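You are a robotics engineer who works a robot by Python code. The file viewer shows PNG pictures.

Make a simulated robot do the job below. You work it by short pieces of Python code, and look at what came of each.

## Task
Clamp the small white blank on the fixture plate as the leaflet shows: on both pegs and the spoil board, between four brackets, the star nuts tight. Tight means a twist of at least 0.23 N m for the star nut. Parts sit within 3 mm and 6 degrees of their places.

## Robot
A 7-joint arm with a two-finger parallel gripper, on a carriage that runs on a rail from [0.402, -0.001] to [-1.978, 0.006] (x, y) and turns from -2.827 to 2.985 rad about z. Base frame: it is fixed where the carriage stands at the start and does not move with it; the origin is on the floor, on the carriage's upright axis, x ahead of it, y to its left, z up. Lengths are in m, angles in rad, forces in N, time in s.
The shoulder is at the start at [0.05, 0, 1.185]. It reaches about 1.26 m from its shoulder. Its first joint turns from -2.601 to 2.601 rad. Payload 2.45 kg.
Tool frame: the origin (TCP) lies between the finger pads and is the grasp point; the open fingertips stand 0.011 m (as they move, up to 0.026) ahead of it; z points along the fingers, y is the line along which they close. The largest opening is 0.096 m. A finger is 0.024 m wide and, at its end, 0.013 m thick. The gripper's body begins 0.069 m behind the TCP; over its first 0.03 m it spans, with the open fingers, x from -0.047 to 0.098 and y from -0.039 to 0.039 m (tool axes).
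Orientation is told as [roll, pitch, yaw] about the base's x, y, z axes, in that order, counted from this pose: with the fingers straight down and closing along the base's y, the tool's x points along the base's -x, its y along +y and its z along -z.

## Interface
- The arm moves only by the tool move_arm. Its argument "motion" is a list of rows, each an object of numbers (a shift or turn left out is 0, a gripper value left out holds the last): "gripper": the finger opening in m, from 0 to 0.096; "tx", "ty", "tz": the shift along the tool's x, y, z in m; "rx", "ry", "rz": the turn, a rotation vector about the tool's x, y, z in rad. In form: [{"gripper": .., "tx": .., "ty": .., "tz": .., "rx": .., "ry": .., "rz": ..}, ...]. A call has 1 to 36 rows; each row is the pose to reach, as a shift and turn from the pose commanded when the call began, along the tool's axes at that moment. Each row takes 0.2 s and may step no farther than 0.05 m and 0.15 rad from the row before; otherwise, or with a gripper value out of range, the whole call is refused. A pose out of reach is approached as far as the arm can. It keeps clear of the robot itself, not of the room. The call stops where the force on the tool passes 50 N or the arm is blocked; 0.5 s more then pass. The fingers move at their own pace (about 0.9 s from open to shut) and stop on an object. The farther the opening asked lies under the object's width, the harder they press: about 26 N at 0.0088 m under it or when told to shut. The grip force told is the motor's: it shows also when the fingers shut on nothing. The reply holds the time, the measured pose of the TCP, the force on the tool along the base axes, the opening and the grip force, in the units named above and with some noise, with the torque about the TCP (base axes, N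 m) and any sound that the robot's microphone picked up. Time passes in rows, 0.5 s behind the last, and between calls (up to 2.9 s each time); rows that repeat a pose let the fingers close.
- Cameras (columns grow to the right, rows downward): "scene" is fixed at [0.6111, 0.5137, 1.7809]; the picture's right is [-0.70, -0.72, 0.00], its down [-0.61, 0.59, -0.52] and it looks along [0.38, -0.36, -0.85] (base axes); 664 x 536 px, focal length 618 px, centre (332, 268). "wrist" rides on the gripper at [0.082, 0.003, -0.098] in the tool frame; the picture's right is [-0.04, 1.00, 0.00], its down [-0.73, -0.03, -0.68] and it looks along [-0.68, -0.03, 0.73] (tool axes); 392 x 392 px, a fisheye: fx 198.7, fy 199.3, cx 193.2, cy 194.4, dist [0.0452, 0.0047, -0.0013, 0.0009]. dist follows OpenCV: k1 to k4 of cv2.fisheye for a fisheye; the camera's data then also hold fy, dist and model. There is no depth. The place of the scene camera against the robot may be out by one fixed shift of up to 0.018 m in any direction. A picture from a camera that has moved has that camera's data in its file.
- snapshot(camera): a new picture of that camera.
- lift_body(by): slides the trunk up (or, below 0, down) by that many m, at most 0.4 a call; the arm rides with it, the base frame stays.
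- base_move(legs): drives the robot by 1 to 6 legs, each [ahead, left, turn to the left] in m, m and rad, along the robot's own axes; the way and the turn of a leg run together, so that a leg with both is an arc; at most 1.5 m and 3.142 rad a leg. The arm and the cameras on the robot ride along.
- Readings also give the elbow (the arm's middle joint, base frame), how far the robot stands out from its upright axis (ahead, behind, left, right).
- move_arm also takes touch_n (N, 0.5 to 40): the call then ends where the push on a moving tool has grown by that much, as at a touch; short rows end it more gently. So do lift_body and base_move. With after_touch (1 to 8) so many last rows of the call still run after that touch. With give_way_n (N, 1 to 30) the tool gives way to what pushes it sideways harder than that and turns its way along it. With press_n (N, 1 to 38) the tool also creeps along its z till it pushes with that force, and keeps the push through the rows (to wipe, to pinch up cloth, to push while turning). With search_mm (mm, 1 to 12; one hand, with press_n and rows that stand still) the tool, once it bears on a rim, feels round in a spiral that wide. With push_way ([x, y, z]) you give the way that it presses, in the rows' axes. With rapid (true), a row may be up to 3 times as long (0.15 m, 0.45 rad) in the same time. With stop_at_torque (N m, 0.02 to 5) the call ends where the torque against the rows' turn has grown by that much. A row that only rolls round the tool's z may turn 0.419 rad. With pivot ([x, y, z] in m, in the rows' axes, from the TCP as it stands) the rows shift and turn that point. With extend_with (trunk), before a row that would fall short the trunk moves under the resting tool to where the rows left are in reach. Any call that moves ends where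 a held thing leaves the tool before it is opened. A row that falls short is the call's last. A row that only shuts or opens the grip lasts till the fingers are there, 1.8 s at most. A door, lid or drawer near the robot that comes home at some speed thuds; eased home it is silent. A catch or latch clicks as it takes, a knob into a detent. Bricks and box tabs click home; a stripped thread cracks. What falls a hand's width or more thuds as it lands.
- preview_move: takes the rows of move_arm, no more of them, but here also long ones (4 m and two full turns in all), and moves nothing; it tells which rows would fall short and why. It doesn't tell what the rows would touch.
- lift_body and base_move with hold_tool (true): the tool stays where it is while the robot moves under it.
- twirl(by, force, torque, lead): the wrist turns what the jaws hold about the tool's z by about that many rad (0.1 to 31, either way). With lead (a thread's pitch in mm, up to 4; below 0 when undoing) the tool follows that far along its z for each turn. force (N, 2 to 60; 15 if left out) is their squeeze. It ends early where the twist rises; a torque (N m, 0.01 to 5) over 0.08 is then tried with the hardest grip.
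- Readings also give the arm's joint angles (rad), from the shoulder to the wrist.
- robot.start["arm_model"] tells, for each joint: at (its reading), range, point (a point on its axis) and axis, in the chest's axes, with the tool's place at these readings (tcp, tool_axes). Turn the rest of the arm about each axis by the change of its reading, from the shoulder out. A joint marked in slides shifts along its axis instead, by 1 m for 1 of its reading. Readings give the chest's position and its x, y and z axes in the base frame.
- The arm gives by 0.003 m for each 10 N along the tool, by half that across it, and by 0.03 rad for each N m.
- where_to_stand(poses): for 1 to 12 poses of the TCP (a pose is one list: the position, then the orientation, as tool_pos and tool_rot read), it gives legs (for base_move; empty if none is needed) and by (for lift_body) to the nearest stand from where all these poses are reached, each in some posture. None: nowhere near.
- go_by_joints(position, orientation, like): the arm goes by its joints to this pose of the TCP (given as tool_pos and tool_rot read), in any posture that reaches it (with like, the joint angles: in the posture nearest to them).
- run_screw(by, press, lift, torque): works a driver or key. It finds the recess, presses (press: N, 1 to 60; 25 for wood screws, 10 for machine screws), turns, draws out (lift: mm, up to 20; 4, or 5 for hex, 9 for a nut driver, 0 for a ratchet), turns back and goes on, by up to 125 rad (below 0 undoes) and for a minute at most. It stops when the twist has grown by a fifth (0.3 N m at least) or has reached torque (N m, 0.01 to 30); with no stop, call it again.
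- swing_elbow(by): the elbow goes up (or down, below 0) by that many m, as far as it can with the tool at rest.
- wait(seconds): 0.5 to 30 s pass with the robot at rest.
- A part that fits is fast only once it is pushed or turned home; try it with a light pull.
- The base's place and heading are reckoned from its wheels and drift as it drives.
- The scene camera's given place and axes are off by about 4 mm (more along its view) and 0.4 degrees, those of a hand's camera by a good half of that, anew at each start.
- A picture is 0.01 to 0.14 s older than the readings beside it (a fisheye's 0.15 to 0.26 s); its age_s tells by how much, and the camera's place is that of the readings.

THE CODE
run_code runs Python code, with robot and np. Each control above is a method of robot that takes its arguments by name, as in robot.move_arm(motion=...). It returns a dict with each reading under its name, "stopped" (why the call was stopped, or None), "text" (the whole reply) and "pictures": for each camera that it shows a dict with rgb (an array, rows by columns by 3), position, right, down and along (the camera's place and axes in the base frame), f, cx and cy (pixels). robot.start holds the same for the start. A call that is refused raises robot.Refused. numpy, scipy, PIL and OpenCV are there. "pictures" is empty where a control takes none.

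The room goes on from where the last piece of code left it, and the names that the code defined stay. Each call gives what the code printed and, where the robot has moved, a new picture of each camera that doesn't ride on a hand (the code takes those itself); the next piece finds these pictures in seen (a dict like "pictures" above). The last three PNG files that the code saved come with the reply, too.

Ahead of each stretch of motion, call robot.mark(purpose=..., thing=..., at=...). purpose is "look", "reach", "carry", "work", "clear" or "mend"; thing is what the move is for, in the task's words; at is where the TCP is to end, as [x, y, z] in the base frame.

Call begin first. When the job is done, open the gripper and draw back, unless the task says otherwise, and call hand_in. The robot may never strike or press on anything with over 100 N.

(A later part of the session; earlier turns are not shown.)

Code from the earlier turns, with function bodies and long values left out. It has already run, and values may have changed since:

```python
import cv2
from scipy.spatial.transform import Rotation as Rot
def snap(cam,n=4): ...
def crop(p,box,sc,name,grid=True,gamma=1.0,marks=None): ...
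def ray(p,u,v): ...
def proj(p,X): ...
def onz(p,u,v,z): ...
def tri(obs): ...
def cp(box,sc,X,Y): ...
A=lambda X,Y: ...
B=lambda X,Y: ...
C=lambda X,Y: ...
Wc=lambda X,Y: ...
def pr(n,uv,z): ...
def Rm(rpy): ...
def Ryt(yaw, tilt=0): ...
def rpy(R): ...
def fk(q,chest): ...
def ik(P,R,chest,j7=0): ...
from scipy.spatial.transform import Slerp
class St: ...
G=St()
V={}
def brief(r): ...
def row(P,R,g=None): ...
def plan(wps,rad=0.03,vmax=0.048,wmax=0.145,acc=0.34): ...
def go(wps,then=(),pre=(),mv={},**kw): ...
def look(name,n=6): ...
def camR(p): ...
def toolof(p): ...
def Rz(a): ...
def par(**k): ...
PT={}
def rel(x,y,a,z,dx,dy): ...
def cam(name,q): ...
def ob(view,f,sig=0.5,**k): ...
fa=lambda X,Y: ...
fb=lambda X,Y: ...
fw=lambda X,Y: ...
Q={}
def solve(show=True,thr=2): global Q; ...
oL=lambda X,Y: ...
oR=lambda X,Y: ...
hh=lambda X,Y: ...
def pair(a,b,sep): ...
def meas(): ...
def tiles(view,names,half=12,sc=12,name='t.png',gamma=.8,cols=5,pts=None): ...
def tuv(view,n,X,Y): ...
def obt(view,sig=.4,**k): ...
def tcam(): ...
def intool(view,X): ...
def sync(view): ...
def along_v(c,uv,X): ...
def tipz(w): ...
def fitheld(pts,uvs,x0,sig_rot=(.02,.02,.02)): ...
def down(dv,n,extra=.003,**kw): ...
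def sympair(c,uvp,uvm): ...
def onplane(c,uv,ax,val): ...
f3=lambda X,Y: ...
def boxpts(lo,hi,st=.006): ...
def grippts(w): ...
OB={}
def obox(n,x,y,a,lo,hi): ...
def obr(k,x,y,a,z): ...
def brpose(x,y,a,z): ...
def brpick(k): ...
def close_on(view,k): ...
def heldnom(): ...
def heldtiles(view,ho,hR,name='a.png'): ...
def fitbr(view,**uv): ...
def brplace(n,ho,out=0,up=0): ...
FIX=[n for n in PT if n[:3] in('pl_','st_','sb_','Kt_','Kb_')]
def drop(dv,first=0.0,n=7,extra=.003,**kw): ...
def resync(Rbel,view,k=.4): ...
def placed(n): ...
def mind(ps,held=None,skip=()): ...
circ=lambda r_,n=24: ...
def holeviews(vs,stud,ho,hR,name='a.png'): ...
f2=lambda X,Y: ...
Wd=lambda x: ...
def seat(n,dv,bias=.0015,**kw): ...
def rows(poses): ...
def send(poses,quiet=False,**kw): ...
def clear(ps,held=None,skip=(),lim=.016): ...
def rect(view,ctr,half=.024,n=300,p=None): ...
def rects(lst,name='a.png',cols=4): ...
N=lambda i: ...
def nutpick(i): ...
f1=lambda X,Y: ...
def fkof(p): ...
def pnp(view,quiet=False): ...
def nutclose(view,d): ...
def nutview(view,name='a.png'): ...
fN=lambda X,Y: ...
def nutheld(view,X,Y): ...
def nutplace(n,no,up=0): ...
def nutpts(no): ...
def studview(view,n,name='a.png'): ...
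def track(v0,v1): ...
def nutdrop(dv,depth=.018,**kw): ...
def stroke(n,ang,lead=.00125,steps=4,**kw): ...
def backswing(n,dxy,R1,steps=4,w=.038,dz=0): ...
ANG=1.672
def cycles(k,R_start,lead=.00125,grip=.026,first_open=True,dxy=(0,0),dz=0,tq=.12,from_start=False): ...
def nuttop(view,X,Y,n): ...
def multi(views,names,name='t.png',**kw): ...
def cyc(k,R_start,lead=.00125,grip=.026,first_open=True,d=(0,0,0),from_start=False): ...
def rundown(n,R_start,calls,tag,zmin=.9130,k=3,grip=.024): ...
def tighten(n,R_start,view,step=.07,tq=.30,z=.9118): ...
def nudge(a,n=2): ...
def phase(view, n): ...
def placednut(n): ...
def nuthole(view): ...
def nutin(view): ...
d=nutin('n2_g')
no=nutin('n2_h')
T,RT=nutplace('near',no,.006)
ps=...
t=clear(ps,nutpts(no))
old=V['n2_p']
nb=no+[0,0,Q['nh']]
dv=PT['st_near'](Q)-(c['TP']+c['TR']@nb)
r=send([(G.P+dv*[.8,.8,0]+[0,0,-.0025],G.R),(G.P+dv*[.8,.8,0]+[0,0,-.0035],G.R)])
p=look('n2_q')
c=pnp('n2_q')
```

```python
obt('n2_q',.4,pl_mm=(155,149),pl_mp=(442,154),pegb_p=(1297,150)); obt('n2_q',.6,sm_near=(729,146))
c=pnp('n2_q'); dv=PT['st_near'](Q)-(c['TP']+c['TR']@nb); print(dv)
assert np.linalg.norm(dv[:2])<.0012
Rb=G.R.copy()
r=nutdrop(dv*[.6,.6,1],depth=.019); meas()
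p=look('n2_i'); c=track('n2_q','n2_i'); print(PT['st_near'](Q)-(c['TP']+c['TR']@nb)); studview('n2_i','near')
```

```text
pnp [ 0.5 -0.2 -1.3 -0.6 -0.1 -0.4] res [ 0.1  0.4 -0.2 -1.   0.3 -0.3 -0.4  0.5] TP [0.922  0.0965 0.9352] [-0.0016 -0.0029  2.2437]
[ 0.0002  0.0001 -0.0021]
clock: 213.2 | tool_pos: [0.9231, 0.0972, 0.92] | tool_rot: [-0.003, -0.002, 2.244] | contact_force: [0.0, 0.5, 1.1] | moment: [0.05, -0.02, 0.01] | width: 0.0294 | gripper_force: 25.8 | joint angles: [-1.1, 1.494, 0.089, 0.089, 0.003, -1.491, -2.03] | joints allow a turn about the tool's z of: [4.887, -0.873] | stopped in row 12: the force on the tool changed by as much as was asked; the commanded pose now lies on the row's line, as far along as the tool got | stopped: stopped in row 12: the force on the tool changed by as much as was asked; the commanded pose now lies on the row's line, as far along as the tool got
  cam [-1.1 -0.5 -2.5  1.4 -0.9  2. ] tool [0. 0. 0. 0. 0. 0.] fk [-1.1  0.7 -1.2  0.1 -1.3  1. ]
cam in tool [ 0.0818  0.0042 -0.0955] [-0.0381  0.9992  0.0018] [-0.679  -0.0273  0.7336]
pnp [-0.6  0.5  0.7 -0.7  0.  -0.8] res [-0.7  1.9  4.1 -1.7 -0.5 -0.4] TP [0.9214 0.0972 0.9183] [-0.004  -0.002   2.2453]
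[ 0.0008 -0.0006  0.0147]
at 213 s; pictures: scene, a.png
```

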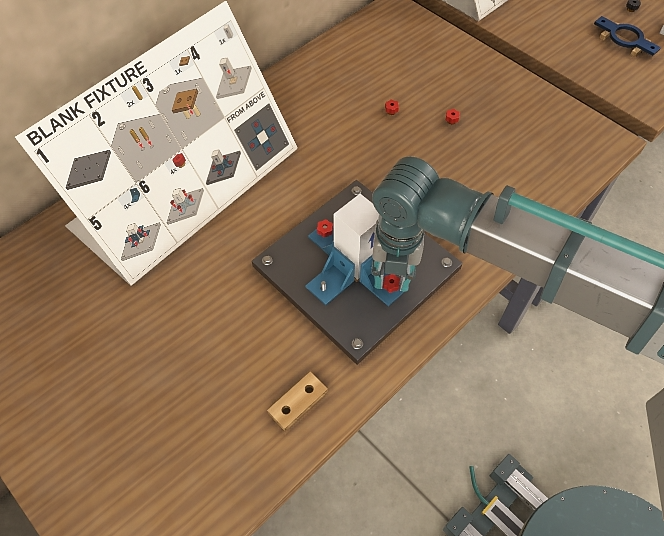

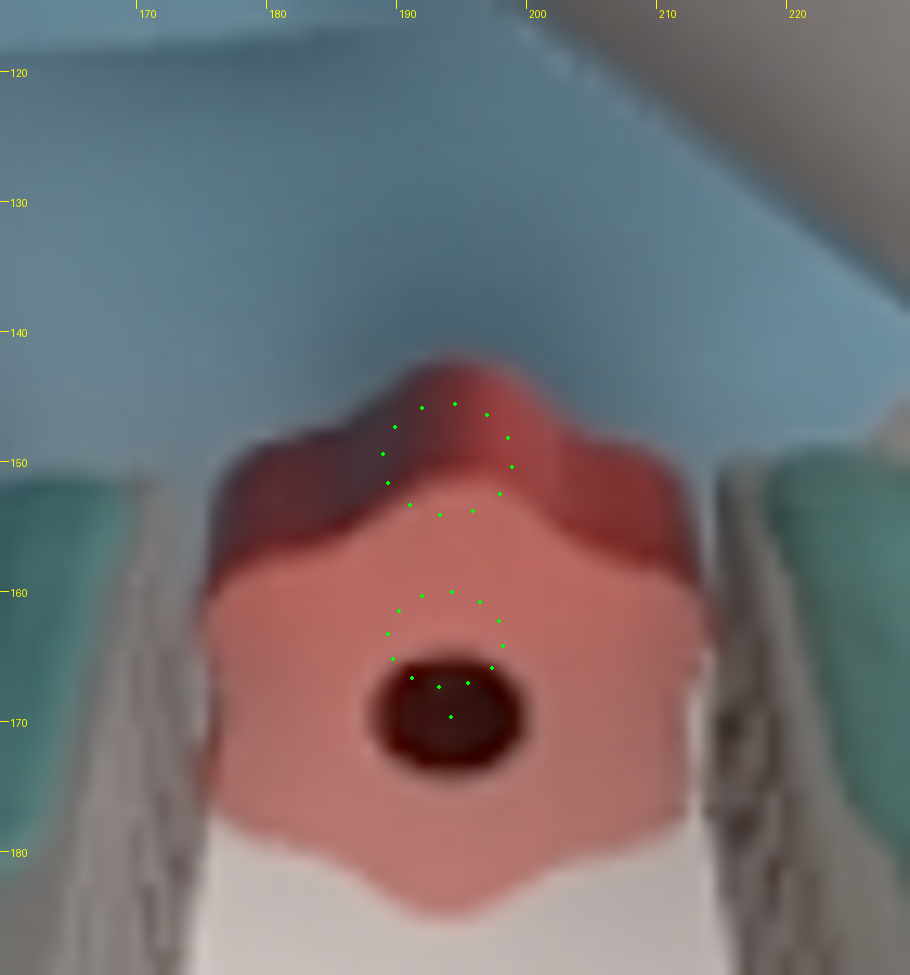

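```python
def rundown(n,R_start,tag,calls=6,first=True,grip=.024,zend=.9122,done=0):
    for i in range(calls):
        fs=first and i==0; k=4 if fs else 3
        z=.5*G.last['tool_pos'][2]+.5*G.P[2]; left=max(16-done,k)
        dz=float(np.clip((zend-z)*k/left,-.0022,.0005))
        ps=cyc(k,R_start,lead=-dz/(k*ANG/2/np.pi),grip=grip,from_start=fs)
        r=send(ps,stop_at_torque=.10); done+=k
        if r['stopped'] or abs(r['moment'][2])>.09 or 'sound' in r['text'] or np.linalg.norm(r['contact_force'])>9: break
    print('strokes up to',done); p=look(tag); c=pnp(tag); return r
G.P=np.r_[PT['st_near'](Q)[:2],c['TP'][2]+.0004]; G.R=Rb.copy()
t=clear(cyc(1,Rb,from_start=True,grip=.037),skip=('stud','brnearg')); assert 'every' in t
robot.mark(purpose='work',thing='second star nut',at=(PT['sm_near'](Q)+[0,0,.036]).tolist())
r=rundown('near',Rb,'n2_t'); studview('n2_t','near')
```

```text
4 rows; body-blank 3mm@3, fing-blank 9mm@1, fing-brnearw 4mm@1, box-blank 3mm@4
every row is in reach
clock: 223.5 | tool_pos: [0.9217, 0.0964, 0.9171] | tool_rot: [0.005, 0.0, 0.574] | contact_force: [0.5, -0.2, 0.2] | moment: [-0.01, 0.07, 0.01] | width: 0.0294 | gripper_force: 13.0 | joint angles: [-1.1, 1.491, 0.089, 0.091, 0.002, -1.492, -0.36] | joints allow a turn about the tool's z of: [3.316, -2.618] | stopped: None
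clock: 233.4 | tool_pos: [0.9213, 0.0972, 0.9156] | tool_rot: [0.003, 0.004, 0.576] | contact_force: [-1.4, 0.5, -1.4] | moment: [-0.04, 0.0, -0.03] | width: 0.0294 | gripper_force: 12.4 | joint angles: [-1.1, 1.487, 0.091, 0.091, 0.002, -1.491, -0.36] | joints allow a turn about the tool's z of: [3.316, -2.618] | stopped: None
clock: 243.0 | tool_pos: [0.9208, 0.0969, 0.916] | tool_rot: [0.001, 0.009, 0.572] | contact_force: [-4.7, -2.9, -1.2] | moment: [-0.02, 0.06, 0.04] | width: 0.0291 | gripper_force: 12.9 | joint angles: [-1.1, 1.489, 0.091, 0.091, 0.0, -1.497, -0.356] | joints allow a turn about the tool's z of: [3.316, -2.618] | stopped: None
clock: 253.9 | tool_pos: [0.9214, 0.0974, 0.9152] | tool_rot: [0.001, -0.003, 0.577] | contact_force: [-0.6, 0.7, 3.4] | moment: [-0.02, 0.03, -0.03] | width: 0.0288 | gripper_force: 12.9 | joint angles: [-1.1, 1.487, 0.089, 0.089, 0.0, -1.484, -0.363] | joints allow a turn about the tool's z of: [3.316, -2.618] | stopped: None
clock: 263.9 | tool_pos: [0.9213, 0.0968, 0.911] | tool_rot: [0.0, 0.0, 0.775] | contact_force: [0.3, 0.4, 0.7] | moment: [-0.04, -0.05, -0.12] | width: 0.0288 | gripper_force: 12.6 | joint angles: [-1.1, 1.482, 0.089, 0.089, 0.0, -1.48, -0.56] | joints allow a turn about the tool's z of: [3.491, -2.443] | stopped in row 30: the torque grew by the amount asked; the commanded pose is now the measured one | stopped: stopped in row 30: the torque grew by the amount asked; the commanded pose is now the measured one
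strokes up to 16
cam in tool [ 0.0813  0.0032 -0.0979] [-0.0396  0.9993  0.0012] [-0.6791 -0.0278  0.7336]
pnp [-0.4 -0.8  0.4  0.   0.   0. ] res [] TP [0.9213 0.0966 0.9113] [-0.0009 -0.0007  0.7756]
at 264 s; pictures: scene, a.png
```

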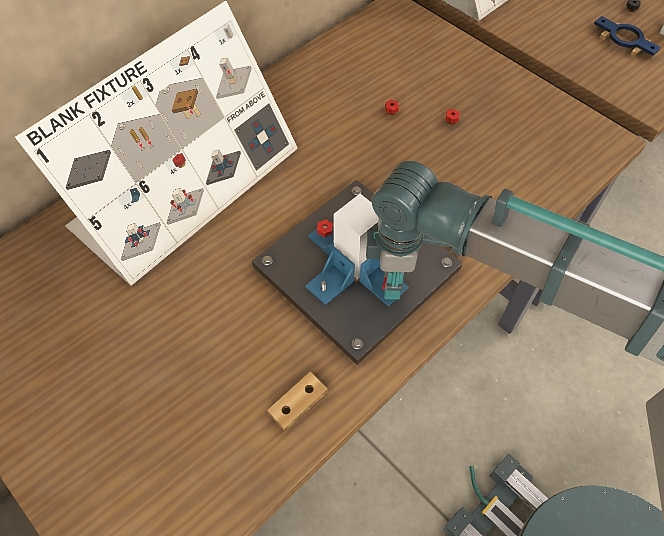

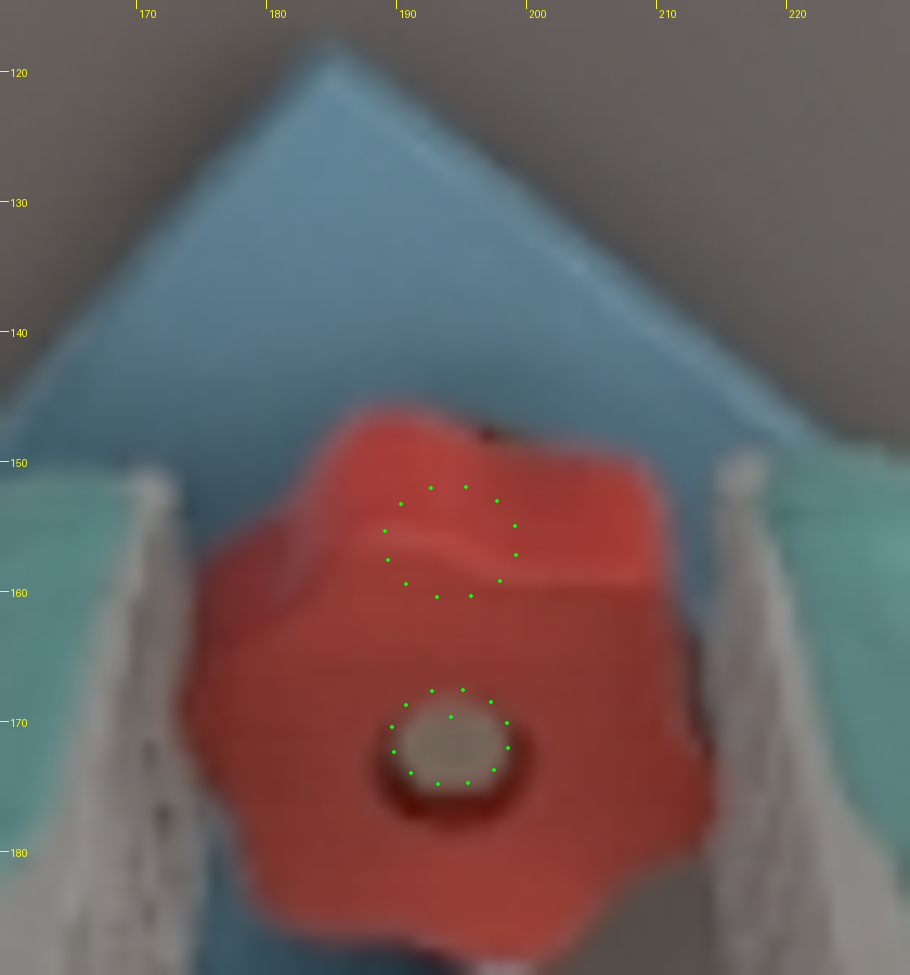

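```python
def finish(view,ymin,first=.08,step=.05,goal=.31):
    c=cam(view,Q); G.P=c['TP'].copy(); G.R=c['TR'].copy(); R0_=G.R.copy()
    r=send([(G.P,R0_,.018),(G.P,R0_@Rz(first/2),.018),(G.P,R0_@Rz(first),.018)])
    for i in range(6):
        if r['moment'][2]>=goal or r['tool_rot'][2]-step<ymin or np.linalg.norm(r['contact_force'])>8 or 'sound' in r['text']: break
        r=nudge(step if r['moment'][2]<.24 else .035)
    return r
r=finish('n2_t',.5)
p=look('n2_u'); c=pnp('n2_u'); studview('n2_u','near')
```

```text
clock: 265.1 | tool_pos: [0.9213, 0.0969, 0.911] | tool_rot: [-0.003, -0.001, 0.709] | contact_force: [-1.5, -1.7, -0.8] | moment: [-0.04, -0.02, 0.23] | width: 0.0288 | gripper_force: 24.4 | joint angles: [-1.101, 1.482, 0.089, 0.089, -0.002, -1.482, -0.494] | joints allow a turn about the tool's z of: [3.491, -2.443] | stopped: None
clock: 265.8 | tool_pos: [0.9213, 0.0969, 0.911] | tool_rot: [-0.001, 0.0, 0.662] | contact_force: [-0.3, -0.7, -0.3] | moment: [0.01, -0.06, 0.24] | width: 0.0288 | gripper_force: 25.9 | joint angles: [-1.1, 1.482, 0.089, 0.089, -0.002, -1.482, -0.445] | joints allow a turn about the tool's z of: [3.316, -2.443] | stopped: None
clock: 266.5 | tool_pos: [0.9213, 0.0969, 0.911] | tool_rot: [0.0, 0.002, 0.624] | contact_force: [-3.2, 1.8, -0.5] | moment: [0.0, -0.01, 0.29] | width: 0.0282 | gripper_force: 25.6 | joint angles: [-1.1, 1.482, 0.089, 0.089, 0.0, -1.484, -0.408] | joints allow a turn about the tool's z of: [3.316, -2.618] | stopped: None
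clock: 267.7 | tool_pos: [0.9213, 0.0969, 0.911] | tool_rot: [0.002, 0.002, 0.584] | contact_force: [-1.9, -0.1, -0.1] | moment: [-0.03, 0.05, 0.27] | width: 0.0285 | gripper_force: 25.3 | joint angles: [-1.1, 1.482, 0.091, 0.091, 0.0, -1.484, -0.37] | joints allow a turn about the tool's z of: [3.316, -2.618] | stopped: None
clock: 268.4 | tool_pos: [0.9215, 0.0971, 0.911] | tool_rot: [0.004, 0.005, 0.559] | contact_force: [-2.1, -1.1, -0.5] | moment: [-0.02, 0.02, 0.34] | width: 0.0285 | gripper_force: 25.4 | joint angles: [-1.1, 1.482, 0.091, 0.091, 0.0, -1.487, -0.344] | joints allow a turn about the tool's z of: [3.316, -2.618] | stopped: None
cam in tool [ 0.0817  0.0021 -0.098 ] [-0.0391  0.9993  0.0019] [-0.6791 -0.028   0.7336]
pnp [-0.   0.2  0.2  0.   0.   0. ] res [] TP [0.9223 0.0967 0.9112] [0.0024 0.0043 0.5601]
at 268 s; pictures: scene, a.png
```

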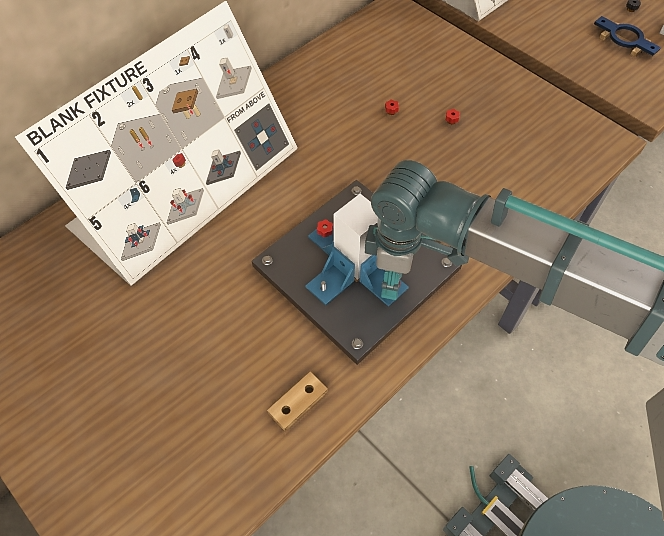

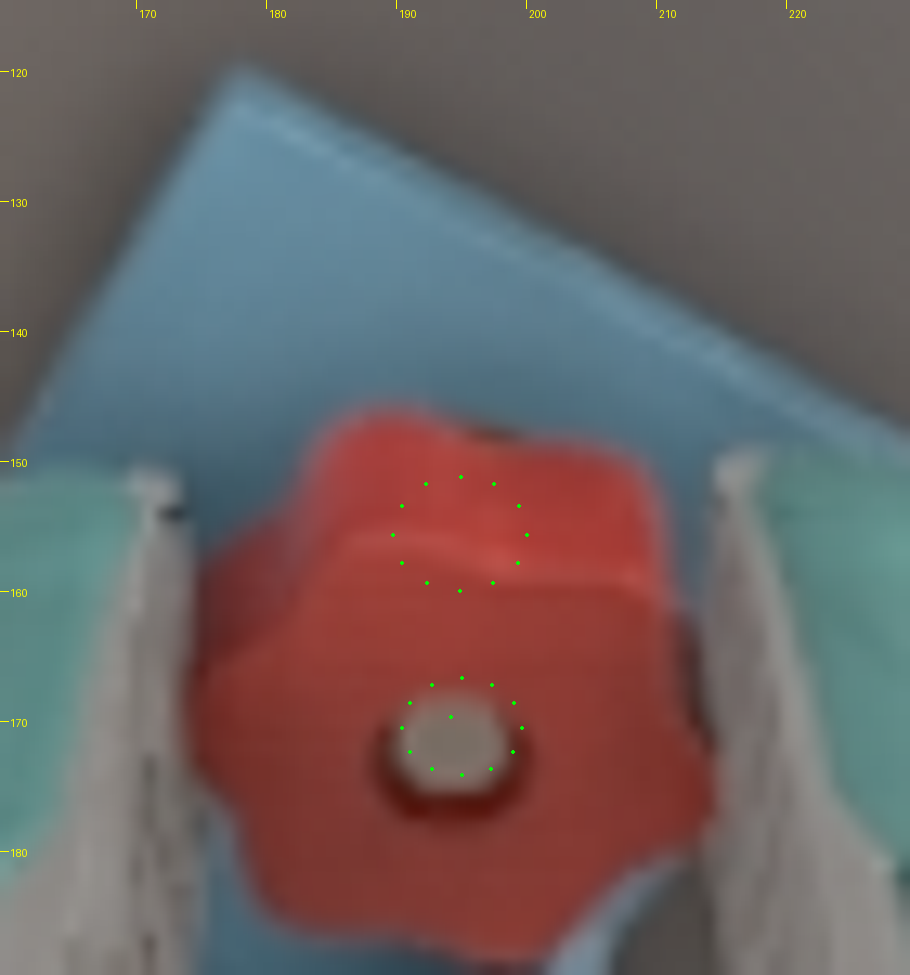

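```python
placednut('near')
G.P=c['TP'].copy(); G.R=Slerp([0,1],Rot.from_matrix([G.R,Ryt(rpy(G.R)[2])]))(.3).as_matrix()
T,RN=nutpick(3); P0=G.P.copy(); G.g=.038
back=P0+[-0.003,0,.05]
ps=plan([(back,G.R,.038),([.915,0.0,.97],Ryt(.52),.038),(T+[0,0,.06],RN,.044),(T+[0,0,.005],RN,.044)],rad=.028,vmax=.04,acc=.2)
t=clear(ps); print(mind(ps[2:-2])); assert mind(ps[2:-2])>.003 and 'every' in t
robot.mark(purpose='clear',thing='second star nut',at=back.tolist())
send([(G.P,G.R,.038)],quiet=True)
robot.mark(purpose='reach',thing='third star nut',at=T.tolist())
r=send(ps); meas()
p=look('n3_g'); c=pnp('n3_g'); nutview('n3_g'); print(intool('n3_g',N(3))); d=nutin('n3_g')
S6=snap('scene',8); crop(S6,(290,180,420,320),7,'b.png')
```

```text
18 rows; body-blank 8mm@1, box-blank 3mm@1, fing-studnear 13mm@1, fing-brnearw 11mm@1, fing-brnearg 0mm@1, fing-NUTnear 3mm@1, fing-nut3 2mm@18
every row is in reach
0.015731015223815523
clock: 273.7 | tool_pos: [1.2203, -0.2267, 0.895] | tool_rot: [0.002, -0.001, 0.406] | contact_force: [-0.4, 0.5, 0.9] | moment: [-0.05, 0.0, 0.01] | width: 0.044 | gripper_force: 0.0 | joint angles: [-0.682, 1.492, 0.241, 0.241, 0.002, -1.494, -0.609] | joints allow a turn about the tool's z of: [3.491, -2.269] | stopped: None
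  cam [ 1.9 -1.7  1.3  1.4  2.5  4.9] tool [ 2.7  0.7  1.7  2.2 -0.1  4.6] fk [2.1 0.  0.2 2.4 1.5 4.7]
cam in tool [ 0.0834  0.001  -0.0979] [-0.0399  0.9992  0.0001] [-0.6765 -0.0271  0.7359]
pnp [0.3 1.2 0.1 0.  0.  0. ] res [] TP [ 1.2198 -0.2279  0.8947] [0.0023 0.0017 0.4063]
[0.0017 0.0013 0.0228]
hole [197.0011 160.9527] nut top in tool [0.0031 0.0019 0.0228]
at 274 s; pictures: scene, a.png, b.png
```

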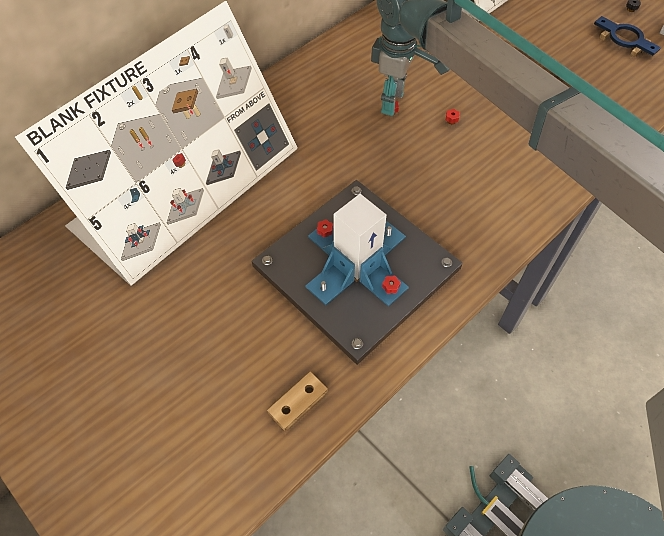

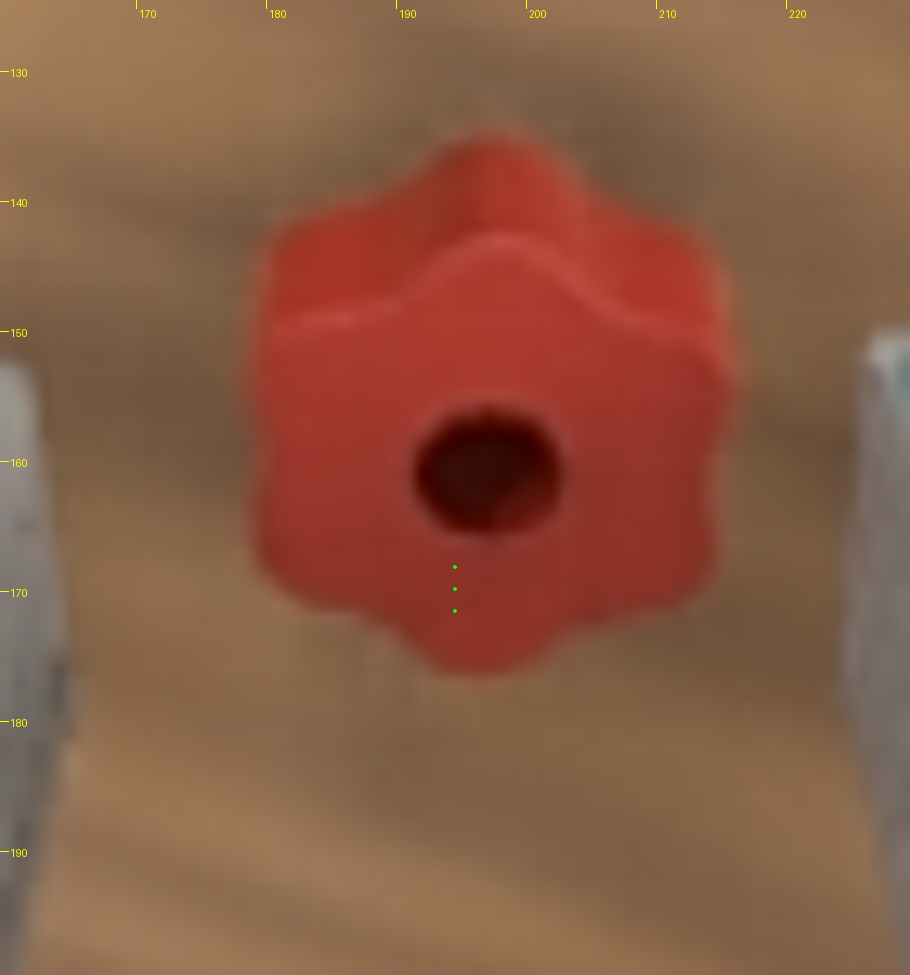

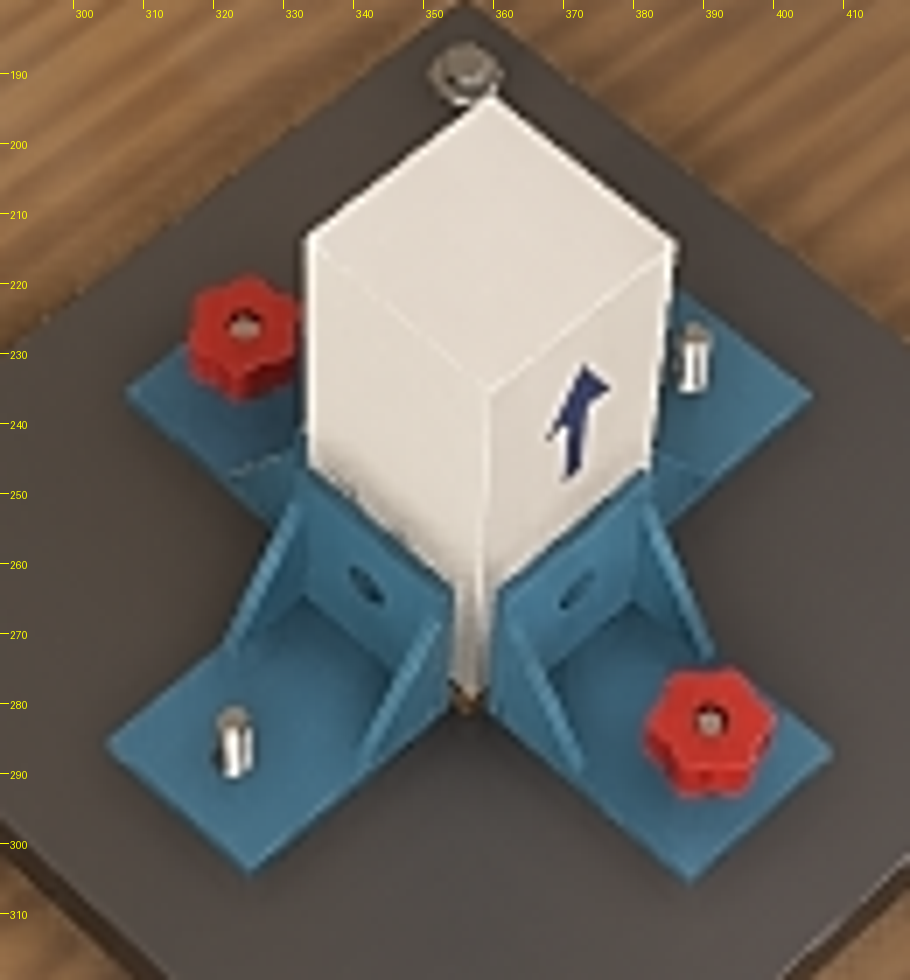

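```python
r=nutclose('n3_g',[.0023,.0018,.0228]); meas()
p=look('n3_h'); no=nutin('n3_h'); assert abs(r['width']-.0296)<.002
OB.pop('nut3')
T,RT=nutplace('left',no,.006)
ps=plan([([G.P[0],G.P[1],.945],G.R),([1.10,.195,.965],Ryt(.55)),(T+[0.004,.008,.02],RT),(T,RT)],rad=.035,vmax=.04,acc=.17)
t=clear(ps,nutpts(no)); assert mind(ps[3:-2],nutpts(no))>.008 and 'every' in t
robot.mark(purpose='carry',thing='third star nut',at=nutplace('left',no)[0].tolist())
r=send(ps); meas()
p=look('n3_p'); c=pnp('n3_p'); nb=no+[0,0,Q['nh']]; dv=PT['st_left'](Q)-(c['TP']+c['TR']@nb); print(dv)
multi(['n3_p'],['pl_mp','pl_pp','sm_left','left_fm'],gamma=.7); studview('n3_p','left')
```

```text
dv [-0.0028  0.0008 -0.0063]
clock: 274.9 | tool_pos: [1.216, -0.2262, 0.8878] | tool_rot: [0.002, -0.001, 0.406] | contact_force: [-0.7, 0.2, 2.0] | moment: [-0.01, -0.01, -0.02] | width: 0.0296 | gripper_force: 26.2 | joint angles: [-0.684, 1.484, 0.239, 0.239, 0.002, -1.485, -0.609] | joints allow a turn about the tool's z of: [3.491, -2.269] | stopped: None
  cam [0.2 1.7 0.4 1.2 1.2 4.8] tool [ 1.2  0.4  0.8  2.2 -0.1  4.6] fk [ 0.8  1.9 -0.4  2.1  0.3  6.6]
cam in tool [ 0.0823  0.0046 -0.0978] [-0.0399  0.9991  0.0007] [-0.6774 -0.0276  0.7352]
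hole [194.1077 174.4302] nut top in tool [-0.0034 -0.0004  0.0157]
20 rows; held-table 7mm@1, fing-brleftw 7mm@20, body-blank 3mm@20, fing-blank 13mm@20, fing-brleftg 6mm@20, held-studleft 7mm@20, held-brleftg 6mm@20, cam-blank 11mm@20
every row is in reach
clock: 279.3 | tool_pos: [0.9999, 0.1748, 0.9396] | tool_rot: [0.001, 0.001, 0.681] | contact_force: [0.4, 0.8, 0.1] | moment: [-0.03, 0.01, 0.02] | width: 0.0296 | gripper_force: 25.8 | joint angles: [-1.182, 1.529, 0.136, 0.136, 0.002, -1.531, -0.382] | joints allow a turn about the tool's z of: [3.316, -2.618] | stopped: None
  cam [0.5 1.5 0.4 1.6 2.4 2.9] tool [0.5 0.3 2.  0.2 1.4 5.3] fk [-0.4  1.2 -0.4  1.4  2.4  3.5]
cam in tool [ 0.0812  0.004  -0.0964] [-0.0426  0.999  -0.0014] [-0.6785 -0.0278  0.734 ]
pnp [-0.4 -1.1  0.6  0.   0.   0. ] res [] TP [0.9994 0.1749 0.9387] [0.0028 0.0009 0.6786]
[ 0.     -0.0005 -0.007 ]
at 279 s; pictures: scene, t.png, a.png
```

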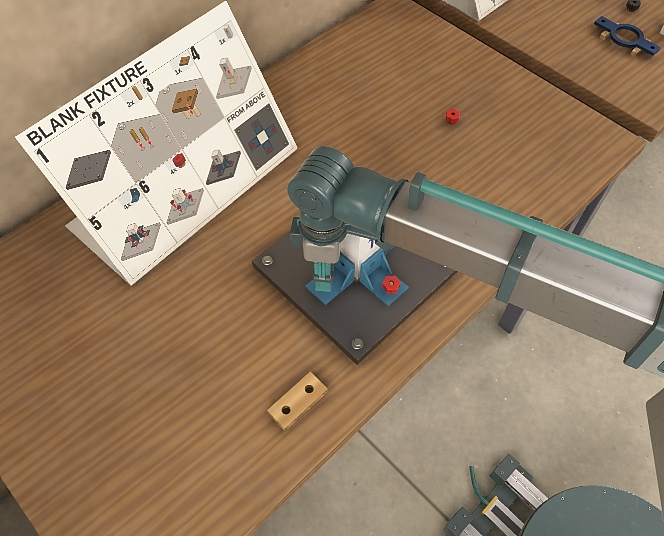

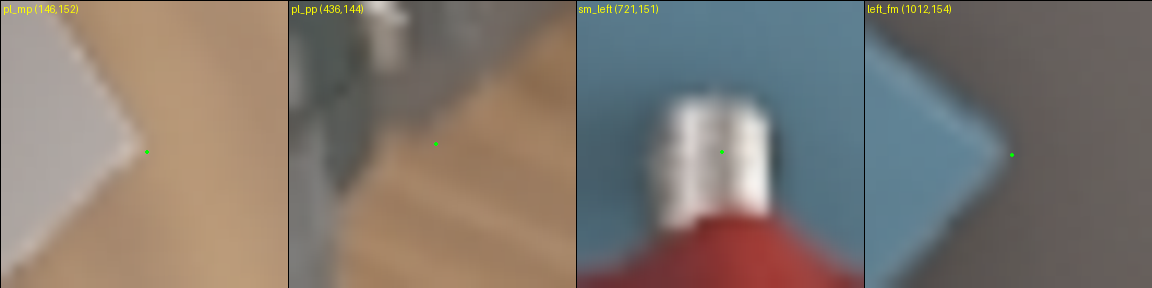

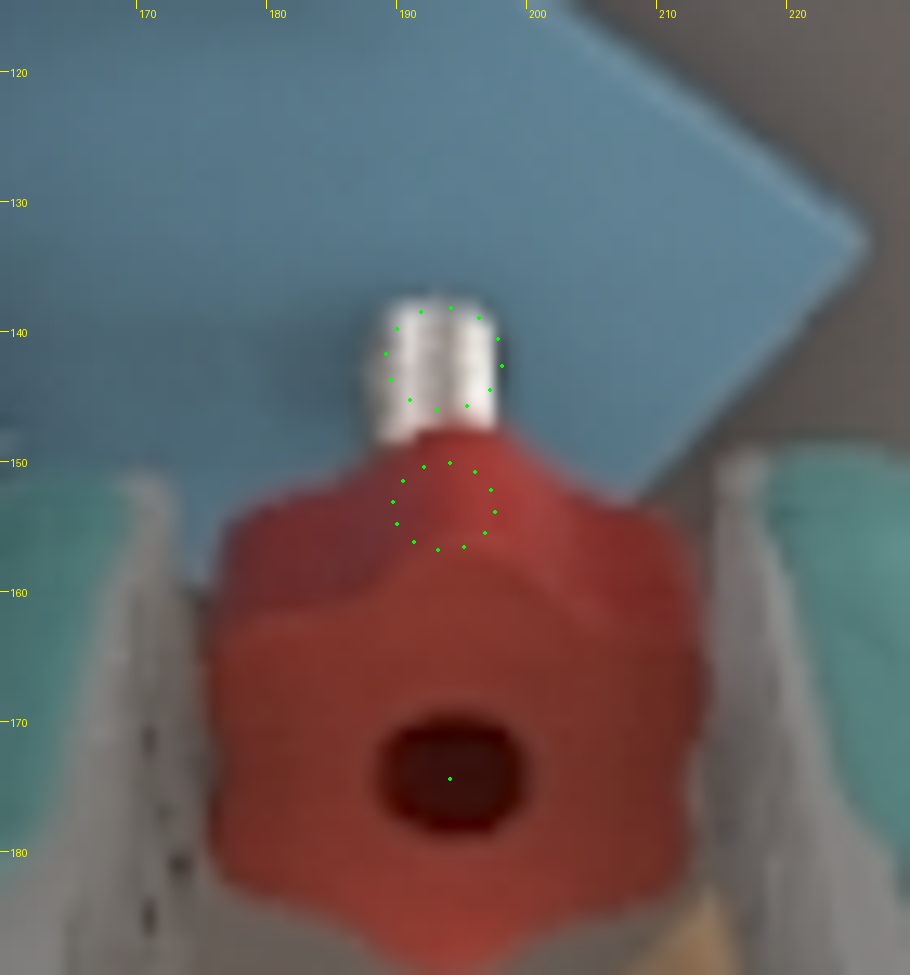

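```python
Rb=G.R.copy()
r=nutdrop(np.array([.0002,-.0004,-.007]),depth=.019); meas()
p=look('n3_i'); c=pnp('n3_i'); print(PT['st_left'](Q)-(c['TP']+c['TR']@nb)); studview('n3_i','left'); multi(['n3_i'],['pl_mp','pl_pp','sm_left','left_fm'],gamma=.7)
```

```text
clock: 281.2 | tool_pos: [1.0006, 0.1758, 0.9312] | tool_rot: [0.0, 0.001, 0.678] | contact_force: [0.7, -0.2, -0.5] | moment: [-0.02, -0.02, -0.02] | width: 0.0296 | gripper_force: 26.0 | joint angles: [-1.182, 1.518, 0.136, 0.136, 0.0, -1.518, -0.382] | joints allow a turn about the tool's z of: [3.316, -2.618] | stopped in row 7: the force on the tool changed by as much as was asked; the commanded pose now lies on the row's line, as far along as the tool got | stopped: stopped in row 7: the force on the tool changed by as much as was asked; the commanded pose now lies on the row's line, as far along as the tool got
  cam [-1.6 -0.  -1.8 -0.1 -0.   3.5] tool [0. 0. 0. 0. 0. 0.] fk [-1.5 -0.5 -2.2  0.7 -0.7  1.2]
cam in tool [ 0.0833  0.0037 -0.0962] [-0.0367  0.9993  0.0004] [-0.6787 -0.0252  0.7341]
pnp [ 0.6 -0.5  0.8  0.   0.   0. ] res [] TP [0.9996 0.1753 0.9303] [-0.0001  0.001   0.6815]
[-0.0002 -0.0007  0.0014]
at 281 s; pictures: scene, a.png, t.png
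```

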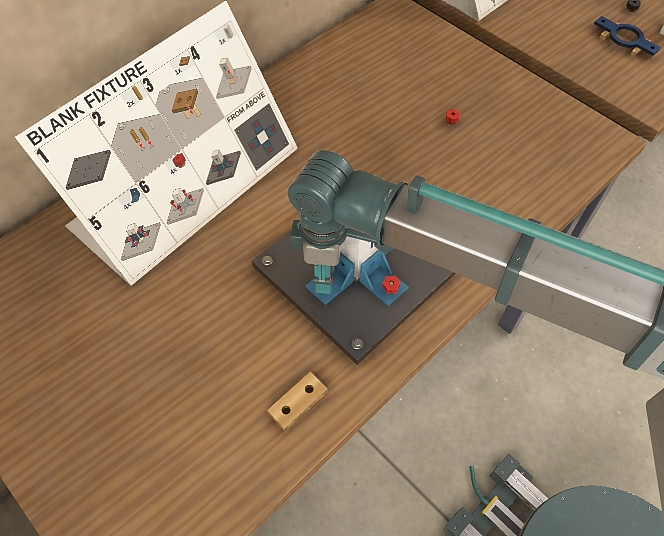

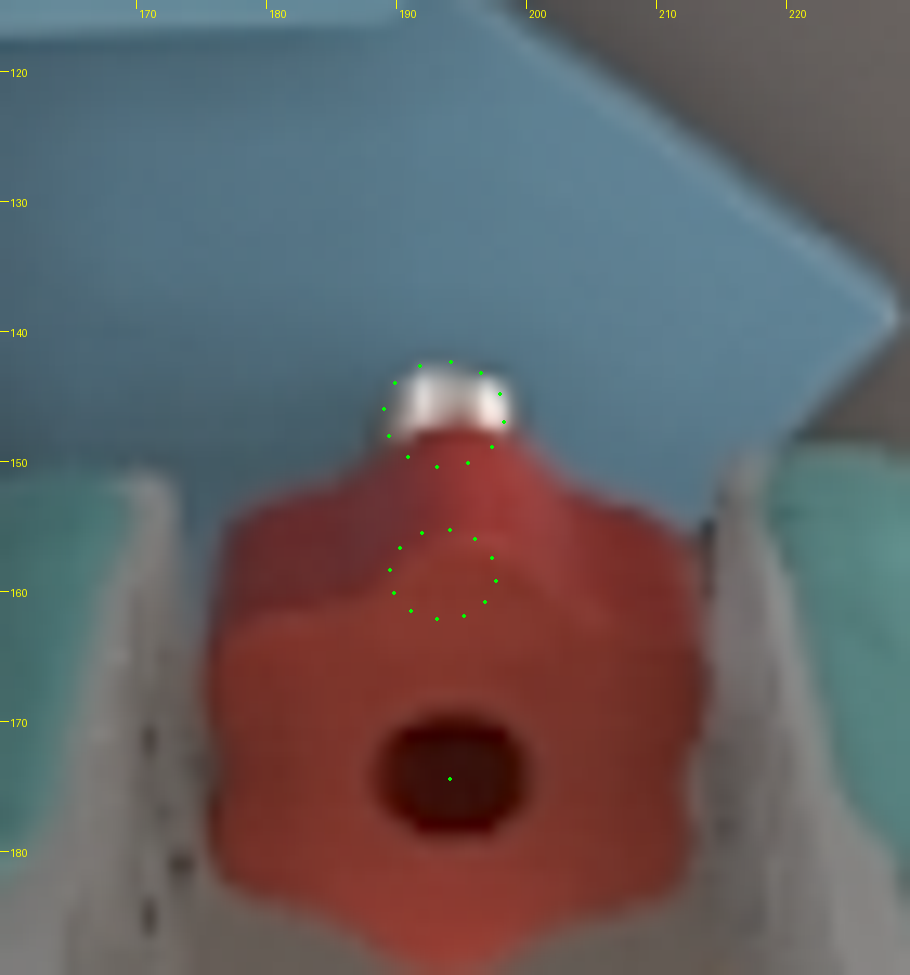

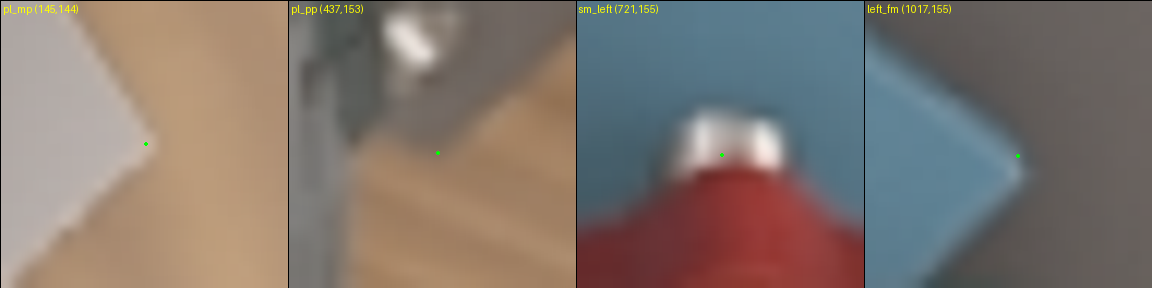

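```python
obt('n3_i',.4,pl_mp=(159,146),pl_pp=(436,161)); obt('n3_i',.6,sm_left=(728,161))
c=pnp('n3_i'); dv=PT['st_left'](Q)-(c['TP']+c['TR']@nb); print(dv)
G.P=c['TP'].copy(); G.R=Rb.copy()
def nutdrop(dv,depth=.018,tn=7):
    P0=G.P.copy(); dz=dv[2]-depth; n=int(np.ceil(-dz/.0022))
    return send([(P0+[dv[0],dv[1],dz*i/n],G.R) for i in range(n+1)],touch_n=tn)
r=nutdrop(dv,depth=.019); meas()
p=look('n3_j'); c=pnp('n3_j'); print(PT['st_left'](Q)-(c['TP']+c['TR']@nb)); studview('n3_j','left')
```

```text
pnp [ 0.8 -0.7  0.1 -0.3 -0.1  0.2] res [-0.8  0.2  0.7 -0.6 -0.3 -0.2] TP [0.9998 0.1751 0.9295] [-0.0004  0.0011  0.6817]
[-0.0004 -0.0005  0.0021]
clock: 283.8 | tool_pos: [1.0008, 0.1751, 0.9187] | tool_rot: [-0.004, -0.008, 0.678] | contact_force: [3.2, -0.4, -0.2] | moment: [0.05, -0.04, 0.04] | width: 0.0296 | gripper_force: 26.4 | joint angles: [-1.182, 1.501, 0.136, 0.136, 0.0, -1.492, -0.382] | joints allow a turn about the tool's z of: [3.316, -2.618] | stopped in row 9: the force on the tool changed by as much as was asked; the commanded pose now lies on the row's line, as far along as the tool got | stopped: stopped in row 9: the force on the tool changed by as much as was asked; the commanded pose now lies on the row's line, as far along as the tool got
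  cam [-2.2 -1.  -1.4 -1.1  0.7  0. ] tool [0. 0. 0. 0. 0. 0.] fk [-0.5  0.5 -2.2  0.8  0.3  1.2]
cam in tool [ 0.0842  0.0036 -0.0967] [-0.0402  0.9992  0.0007] [-0.6777 -0.0278  0.7349]
pnp [1.5 0.6 0.6 0.  0.  0. ] res [] TP [1.0001 0.1746 0.9179] [-0.0044 -0.0068  0.678 ]
[-0.001  -0.0001  0.0138]
at 284 s; pictures: scene, a.png
```

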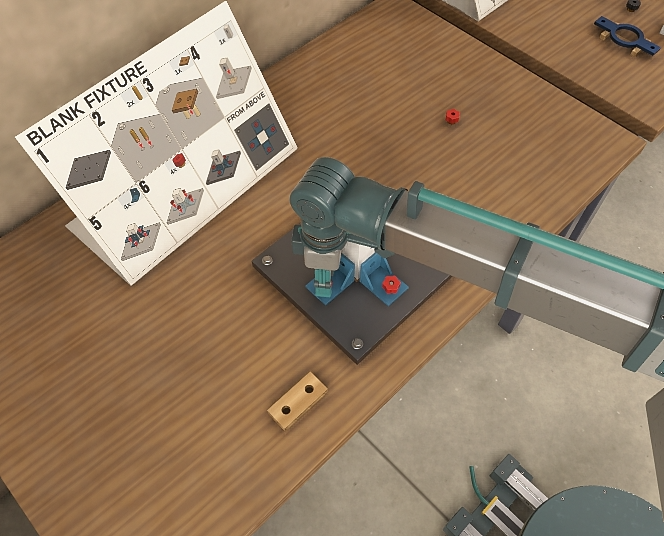

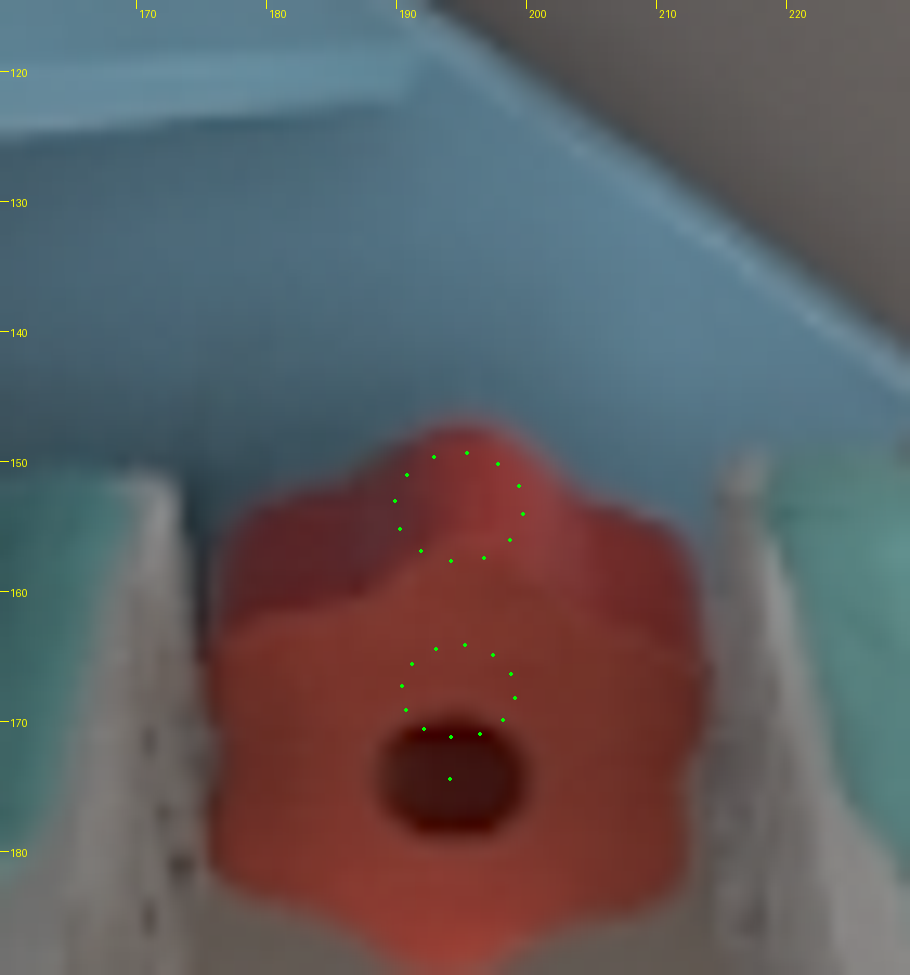

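```python
print(G.P,rpy(G.R),G.g)
print(c['TP'],rpy(Rb),ANG,no)
```

```text
[1.0008 0.1751 0.9187] [-0.004 -0.008  0.678] 0.016
[1.0001 0.1746 0.9179] [0.     0.     0.6757] 1.672 [-0.0034 -0.0004  0.0157]
at 284 s; pictures: none, as the robot has not moved
```

```python
G.P=c['TP'].copy(); G.R=Rb.copy()
print(PT['st_left'](Q))
robot.mark(purpose='work',thing='third star nut',at=(PT['sm_left'](Q)+[0,0,.036]).tolist())
r=stroke('left',ANG,lead=.0015,stop_at_torque=.15)
p=look('n3_k'); c=pnp('n3_k')
print(c['TP'],G.P,PT['st_left'](Q))
```

```text
[1.0023 0.1764 0.8952]
clock: 285.1 | tool_pos: [1.001, 0.1781, 0.9175] | tool_rot: [0.002, -0.004, -0.987] | contact_force: [4.7, 2.1, -2.7] | moment: [-0.05, 0.02, 0.04] | width: 0.0296 | gripper_force: 25.6 | joint angles: [-1.187, 1.501, 0.138, 0.138, 0.0, -1.499, 1.29] | joints allow a turn about the tool's z of: [1.571, -4.189] | stopped: None
cam in tool [ 0.0818  0.0045 -0.0978] [-0.0434  0.9991  0.0013] [-0.6757 -0.0303  0.7365]
pnp [-0.3 -0.6  0.5  0.   0.   0. ] res [] TP [1.0016 0.1783 0.9175] [ 0.0012 -0.0003 -0.9902]
[1.0016 0.1783 0.9175] [1.0008 0.1787 0.9175] [1.0023 0.1764 0.8952]
at 285 s; pictures: scene
```

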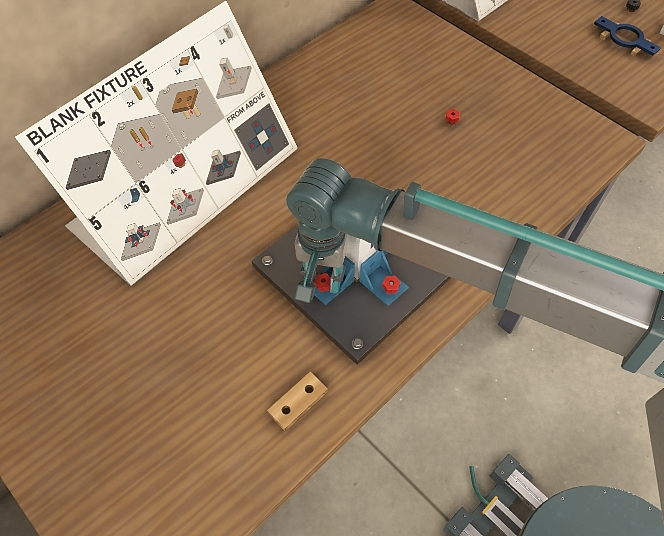

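```python
s=PT['st_left'](Q); d=np.r_[(s-(.5*G.P+.5*c['TP']))[:2],0]; print(d)
r=send(cyc(3,Rb,lead=.0015,grip=.024,d=d),stop_at_torque=.10)
p=look('n3_l'); c=pnp('n3_l')
print(c['TP'],G.P,s)
```

```text
[ 0.0011 -0.0021  0.    ]
clock: 295.3 | tool_pos: [1.0017, 0.1784, 0.9158] | tool_rot: [0.004, 0.01, -0.992] | contact_force: [-0.4, 4.4, 0.0] | moment: [0.1, 0.03, 0.02] | width: 0.0292 | gripper_force: 12.3 | joint angles: [-1.182, 1.499, 0.138, 0.138, 0.009, -1.499, 1.288] | joints allow a turn about the tool's z of: [1.571, -4.189] | stopped: None
cam in tool [ 0.0825  0.0029 -0.0989] [-0.0409  0.9992 -0.0008] [-0.679  -0.0272  0.7336]
pnp [-0.4 -0.9 -0.4  0.   0.   0. ] res [] TP [1.001  0.1778 0.9163] [ 0.0051  0.0093 -0.9927]
[1.001  0.1778 0.9163] [1.0019 0.1766 0.9163] [1.0023 0.1764 0.8952]
at 295 s; pictures: scene
```

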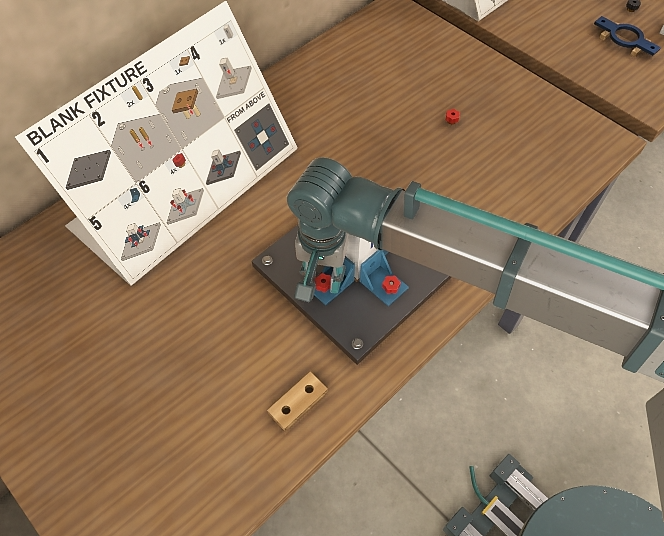

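```python
r=send(cyc(3,Rb,lead=.0014,grip=.024,d=(-.0001,.001,0)),stop_at_torque=.10)
if not r['stopped'] and np.linalg.norm(r['contact_force'])<7:
    r=rundown('left',Rb,'n3_t',first=False,done=7,calls=4)
```

```text
clock: 305.7 | tool_pos: [1.002, 0.1776, 0.9161] | tool_rot: [0.003, -0.002, -0.994] | contact_force: [5.7, 4.7, 1.0] | moment: [-0.02, -0.04, 0.05] | width: 0.029 | gripper_force: 12.4 | joint angles: [-1.185, 1.499, 0.138, 0.138, -0.002, -1.494, 1.295] | joints allow a turn about the tool's z of: [1.571, -4.189] | stopped: None
at 306 s; pictures: scene
```

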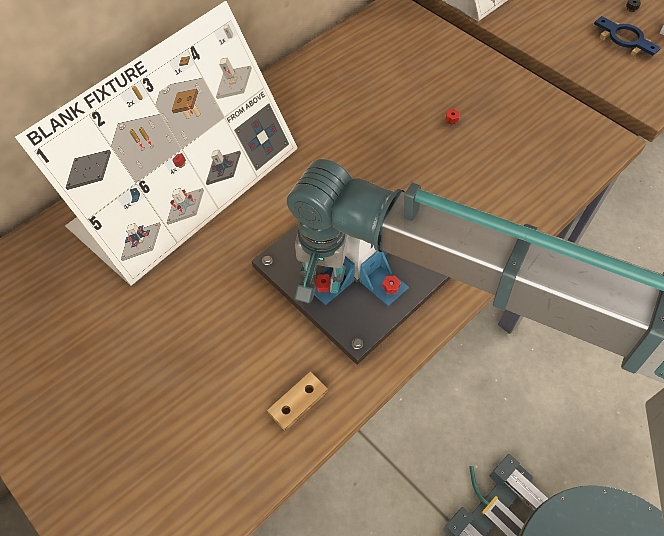

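```python
p=look('n3_m'); c=pnp('n3_m'); print(c['TP'],G.P,s)
studview('n3_m','left')
```

```text
cam in tool [ 0.0838  0.0034 -0.0975] [-0.0393  0.9993 -0.0004] [-0.6801 -0.0265  0.7326]
pnp [-0.  -1.8  0.4  0.   0.   0. ] res [] TP [1.0016 0.1774 0.9161] [ 0.0036 -0.0042 -0.9932]
[1.0016 0.1774 0.9161] [1.0018 0.1776 0.9151] [1.0023 0.1764 0.8952]
at 306 s; pictures: a.png
```

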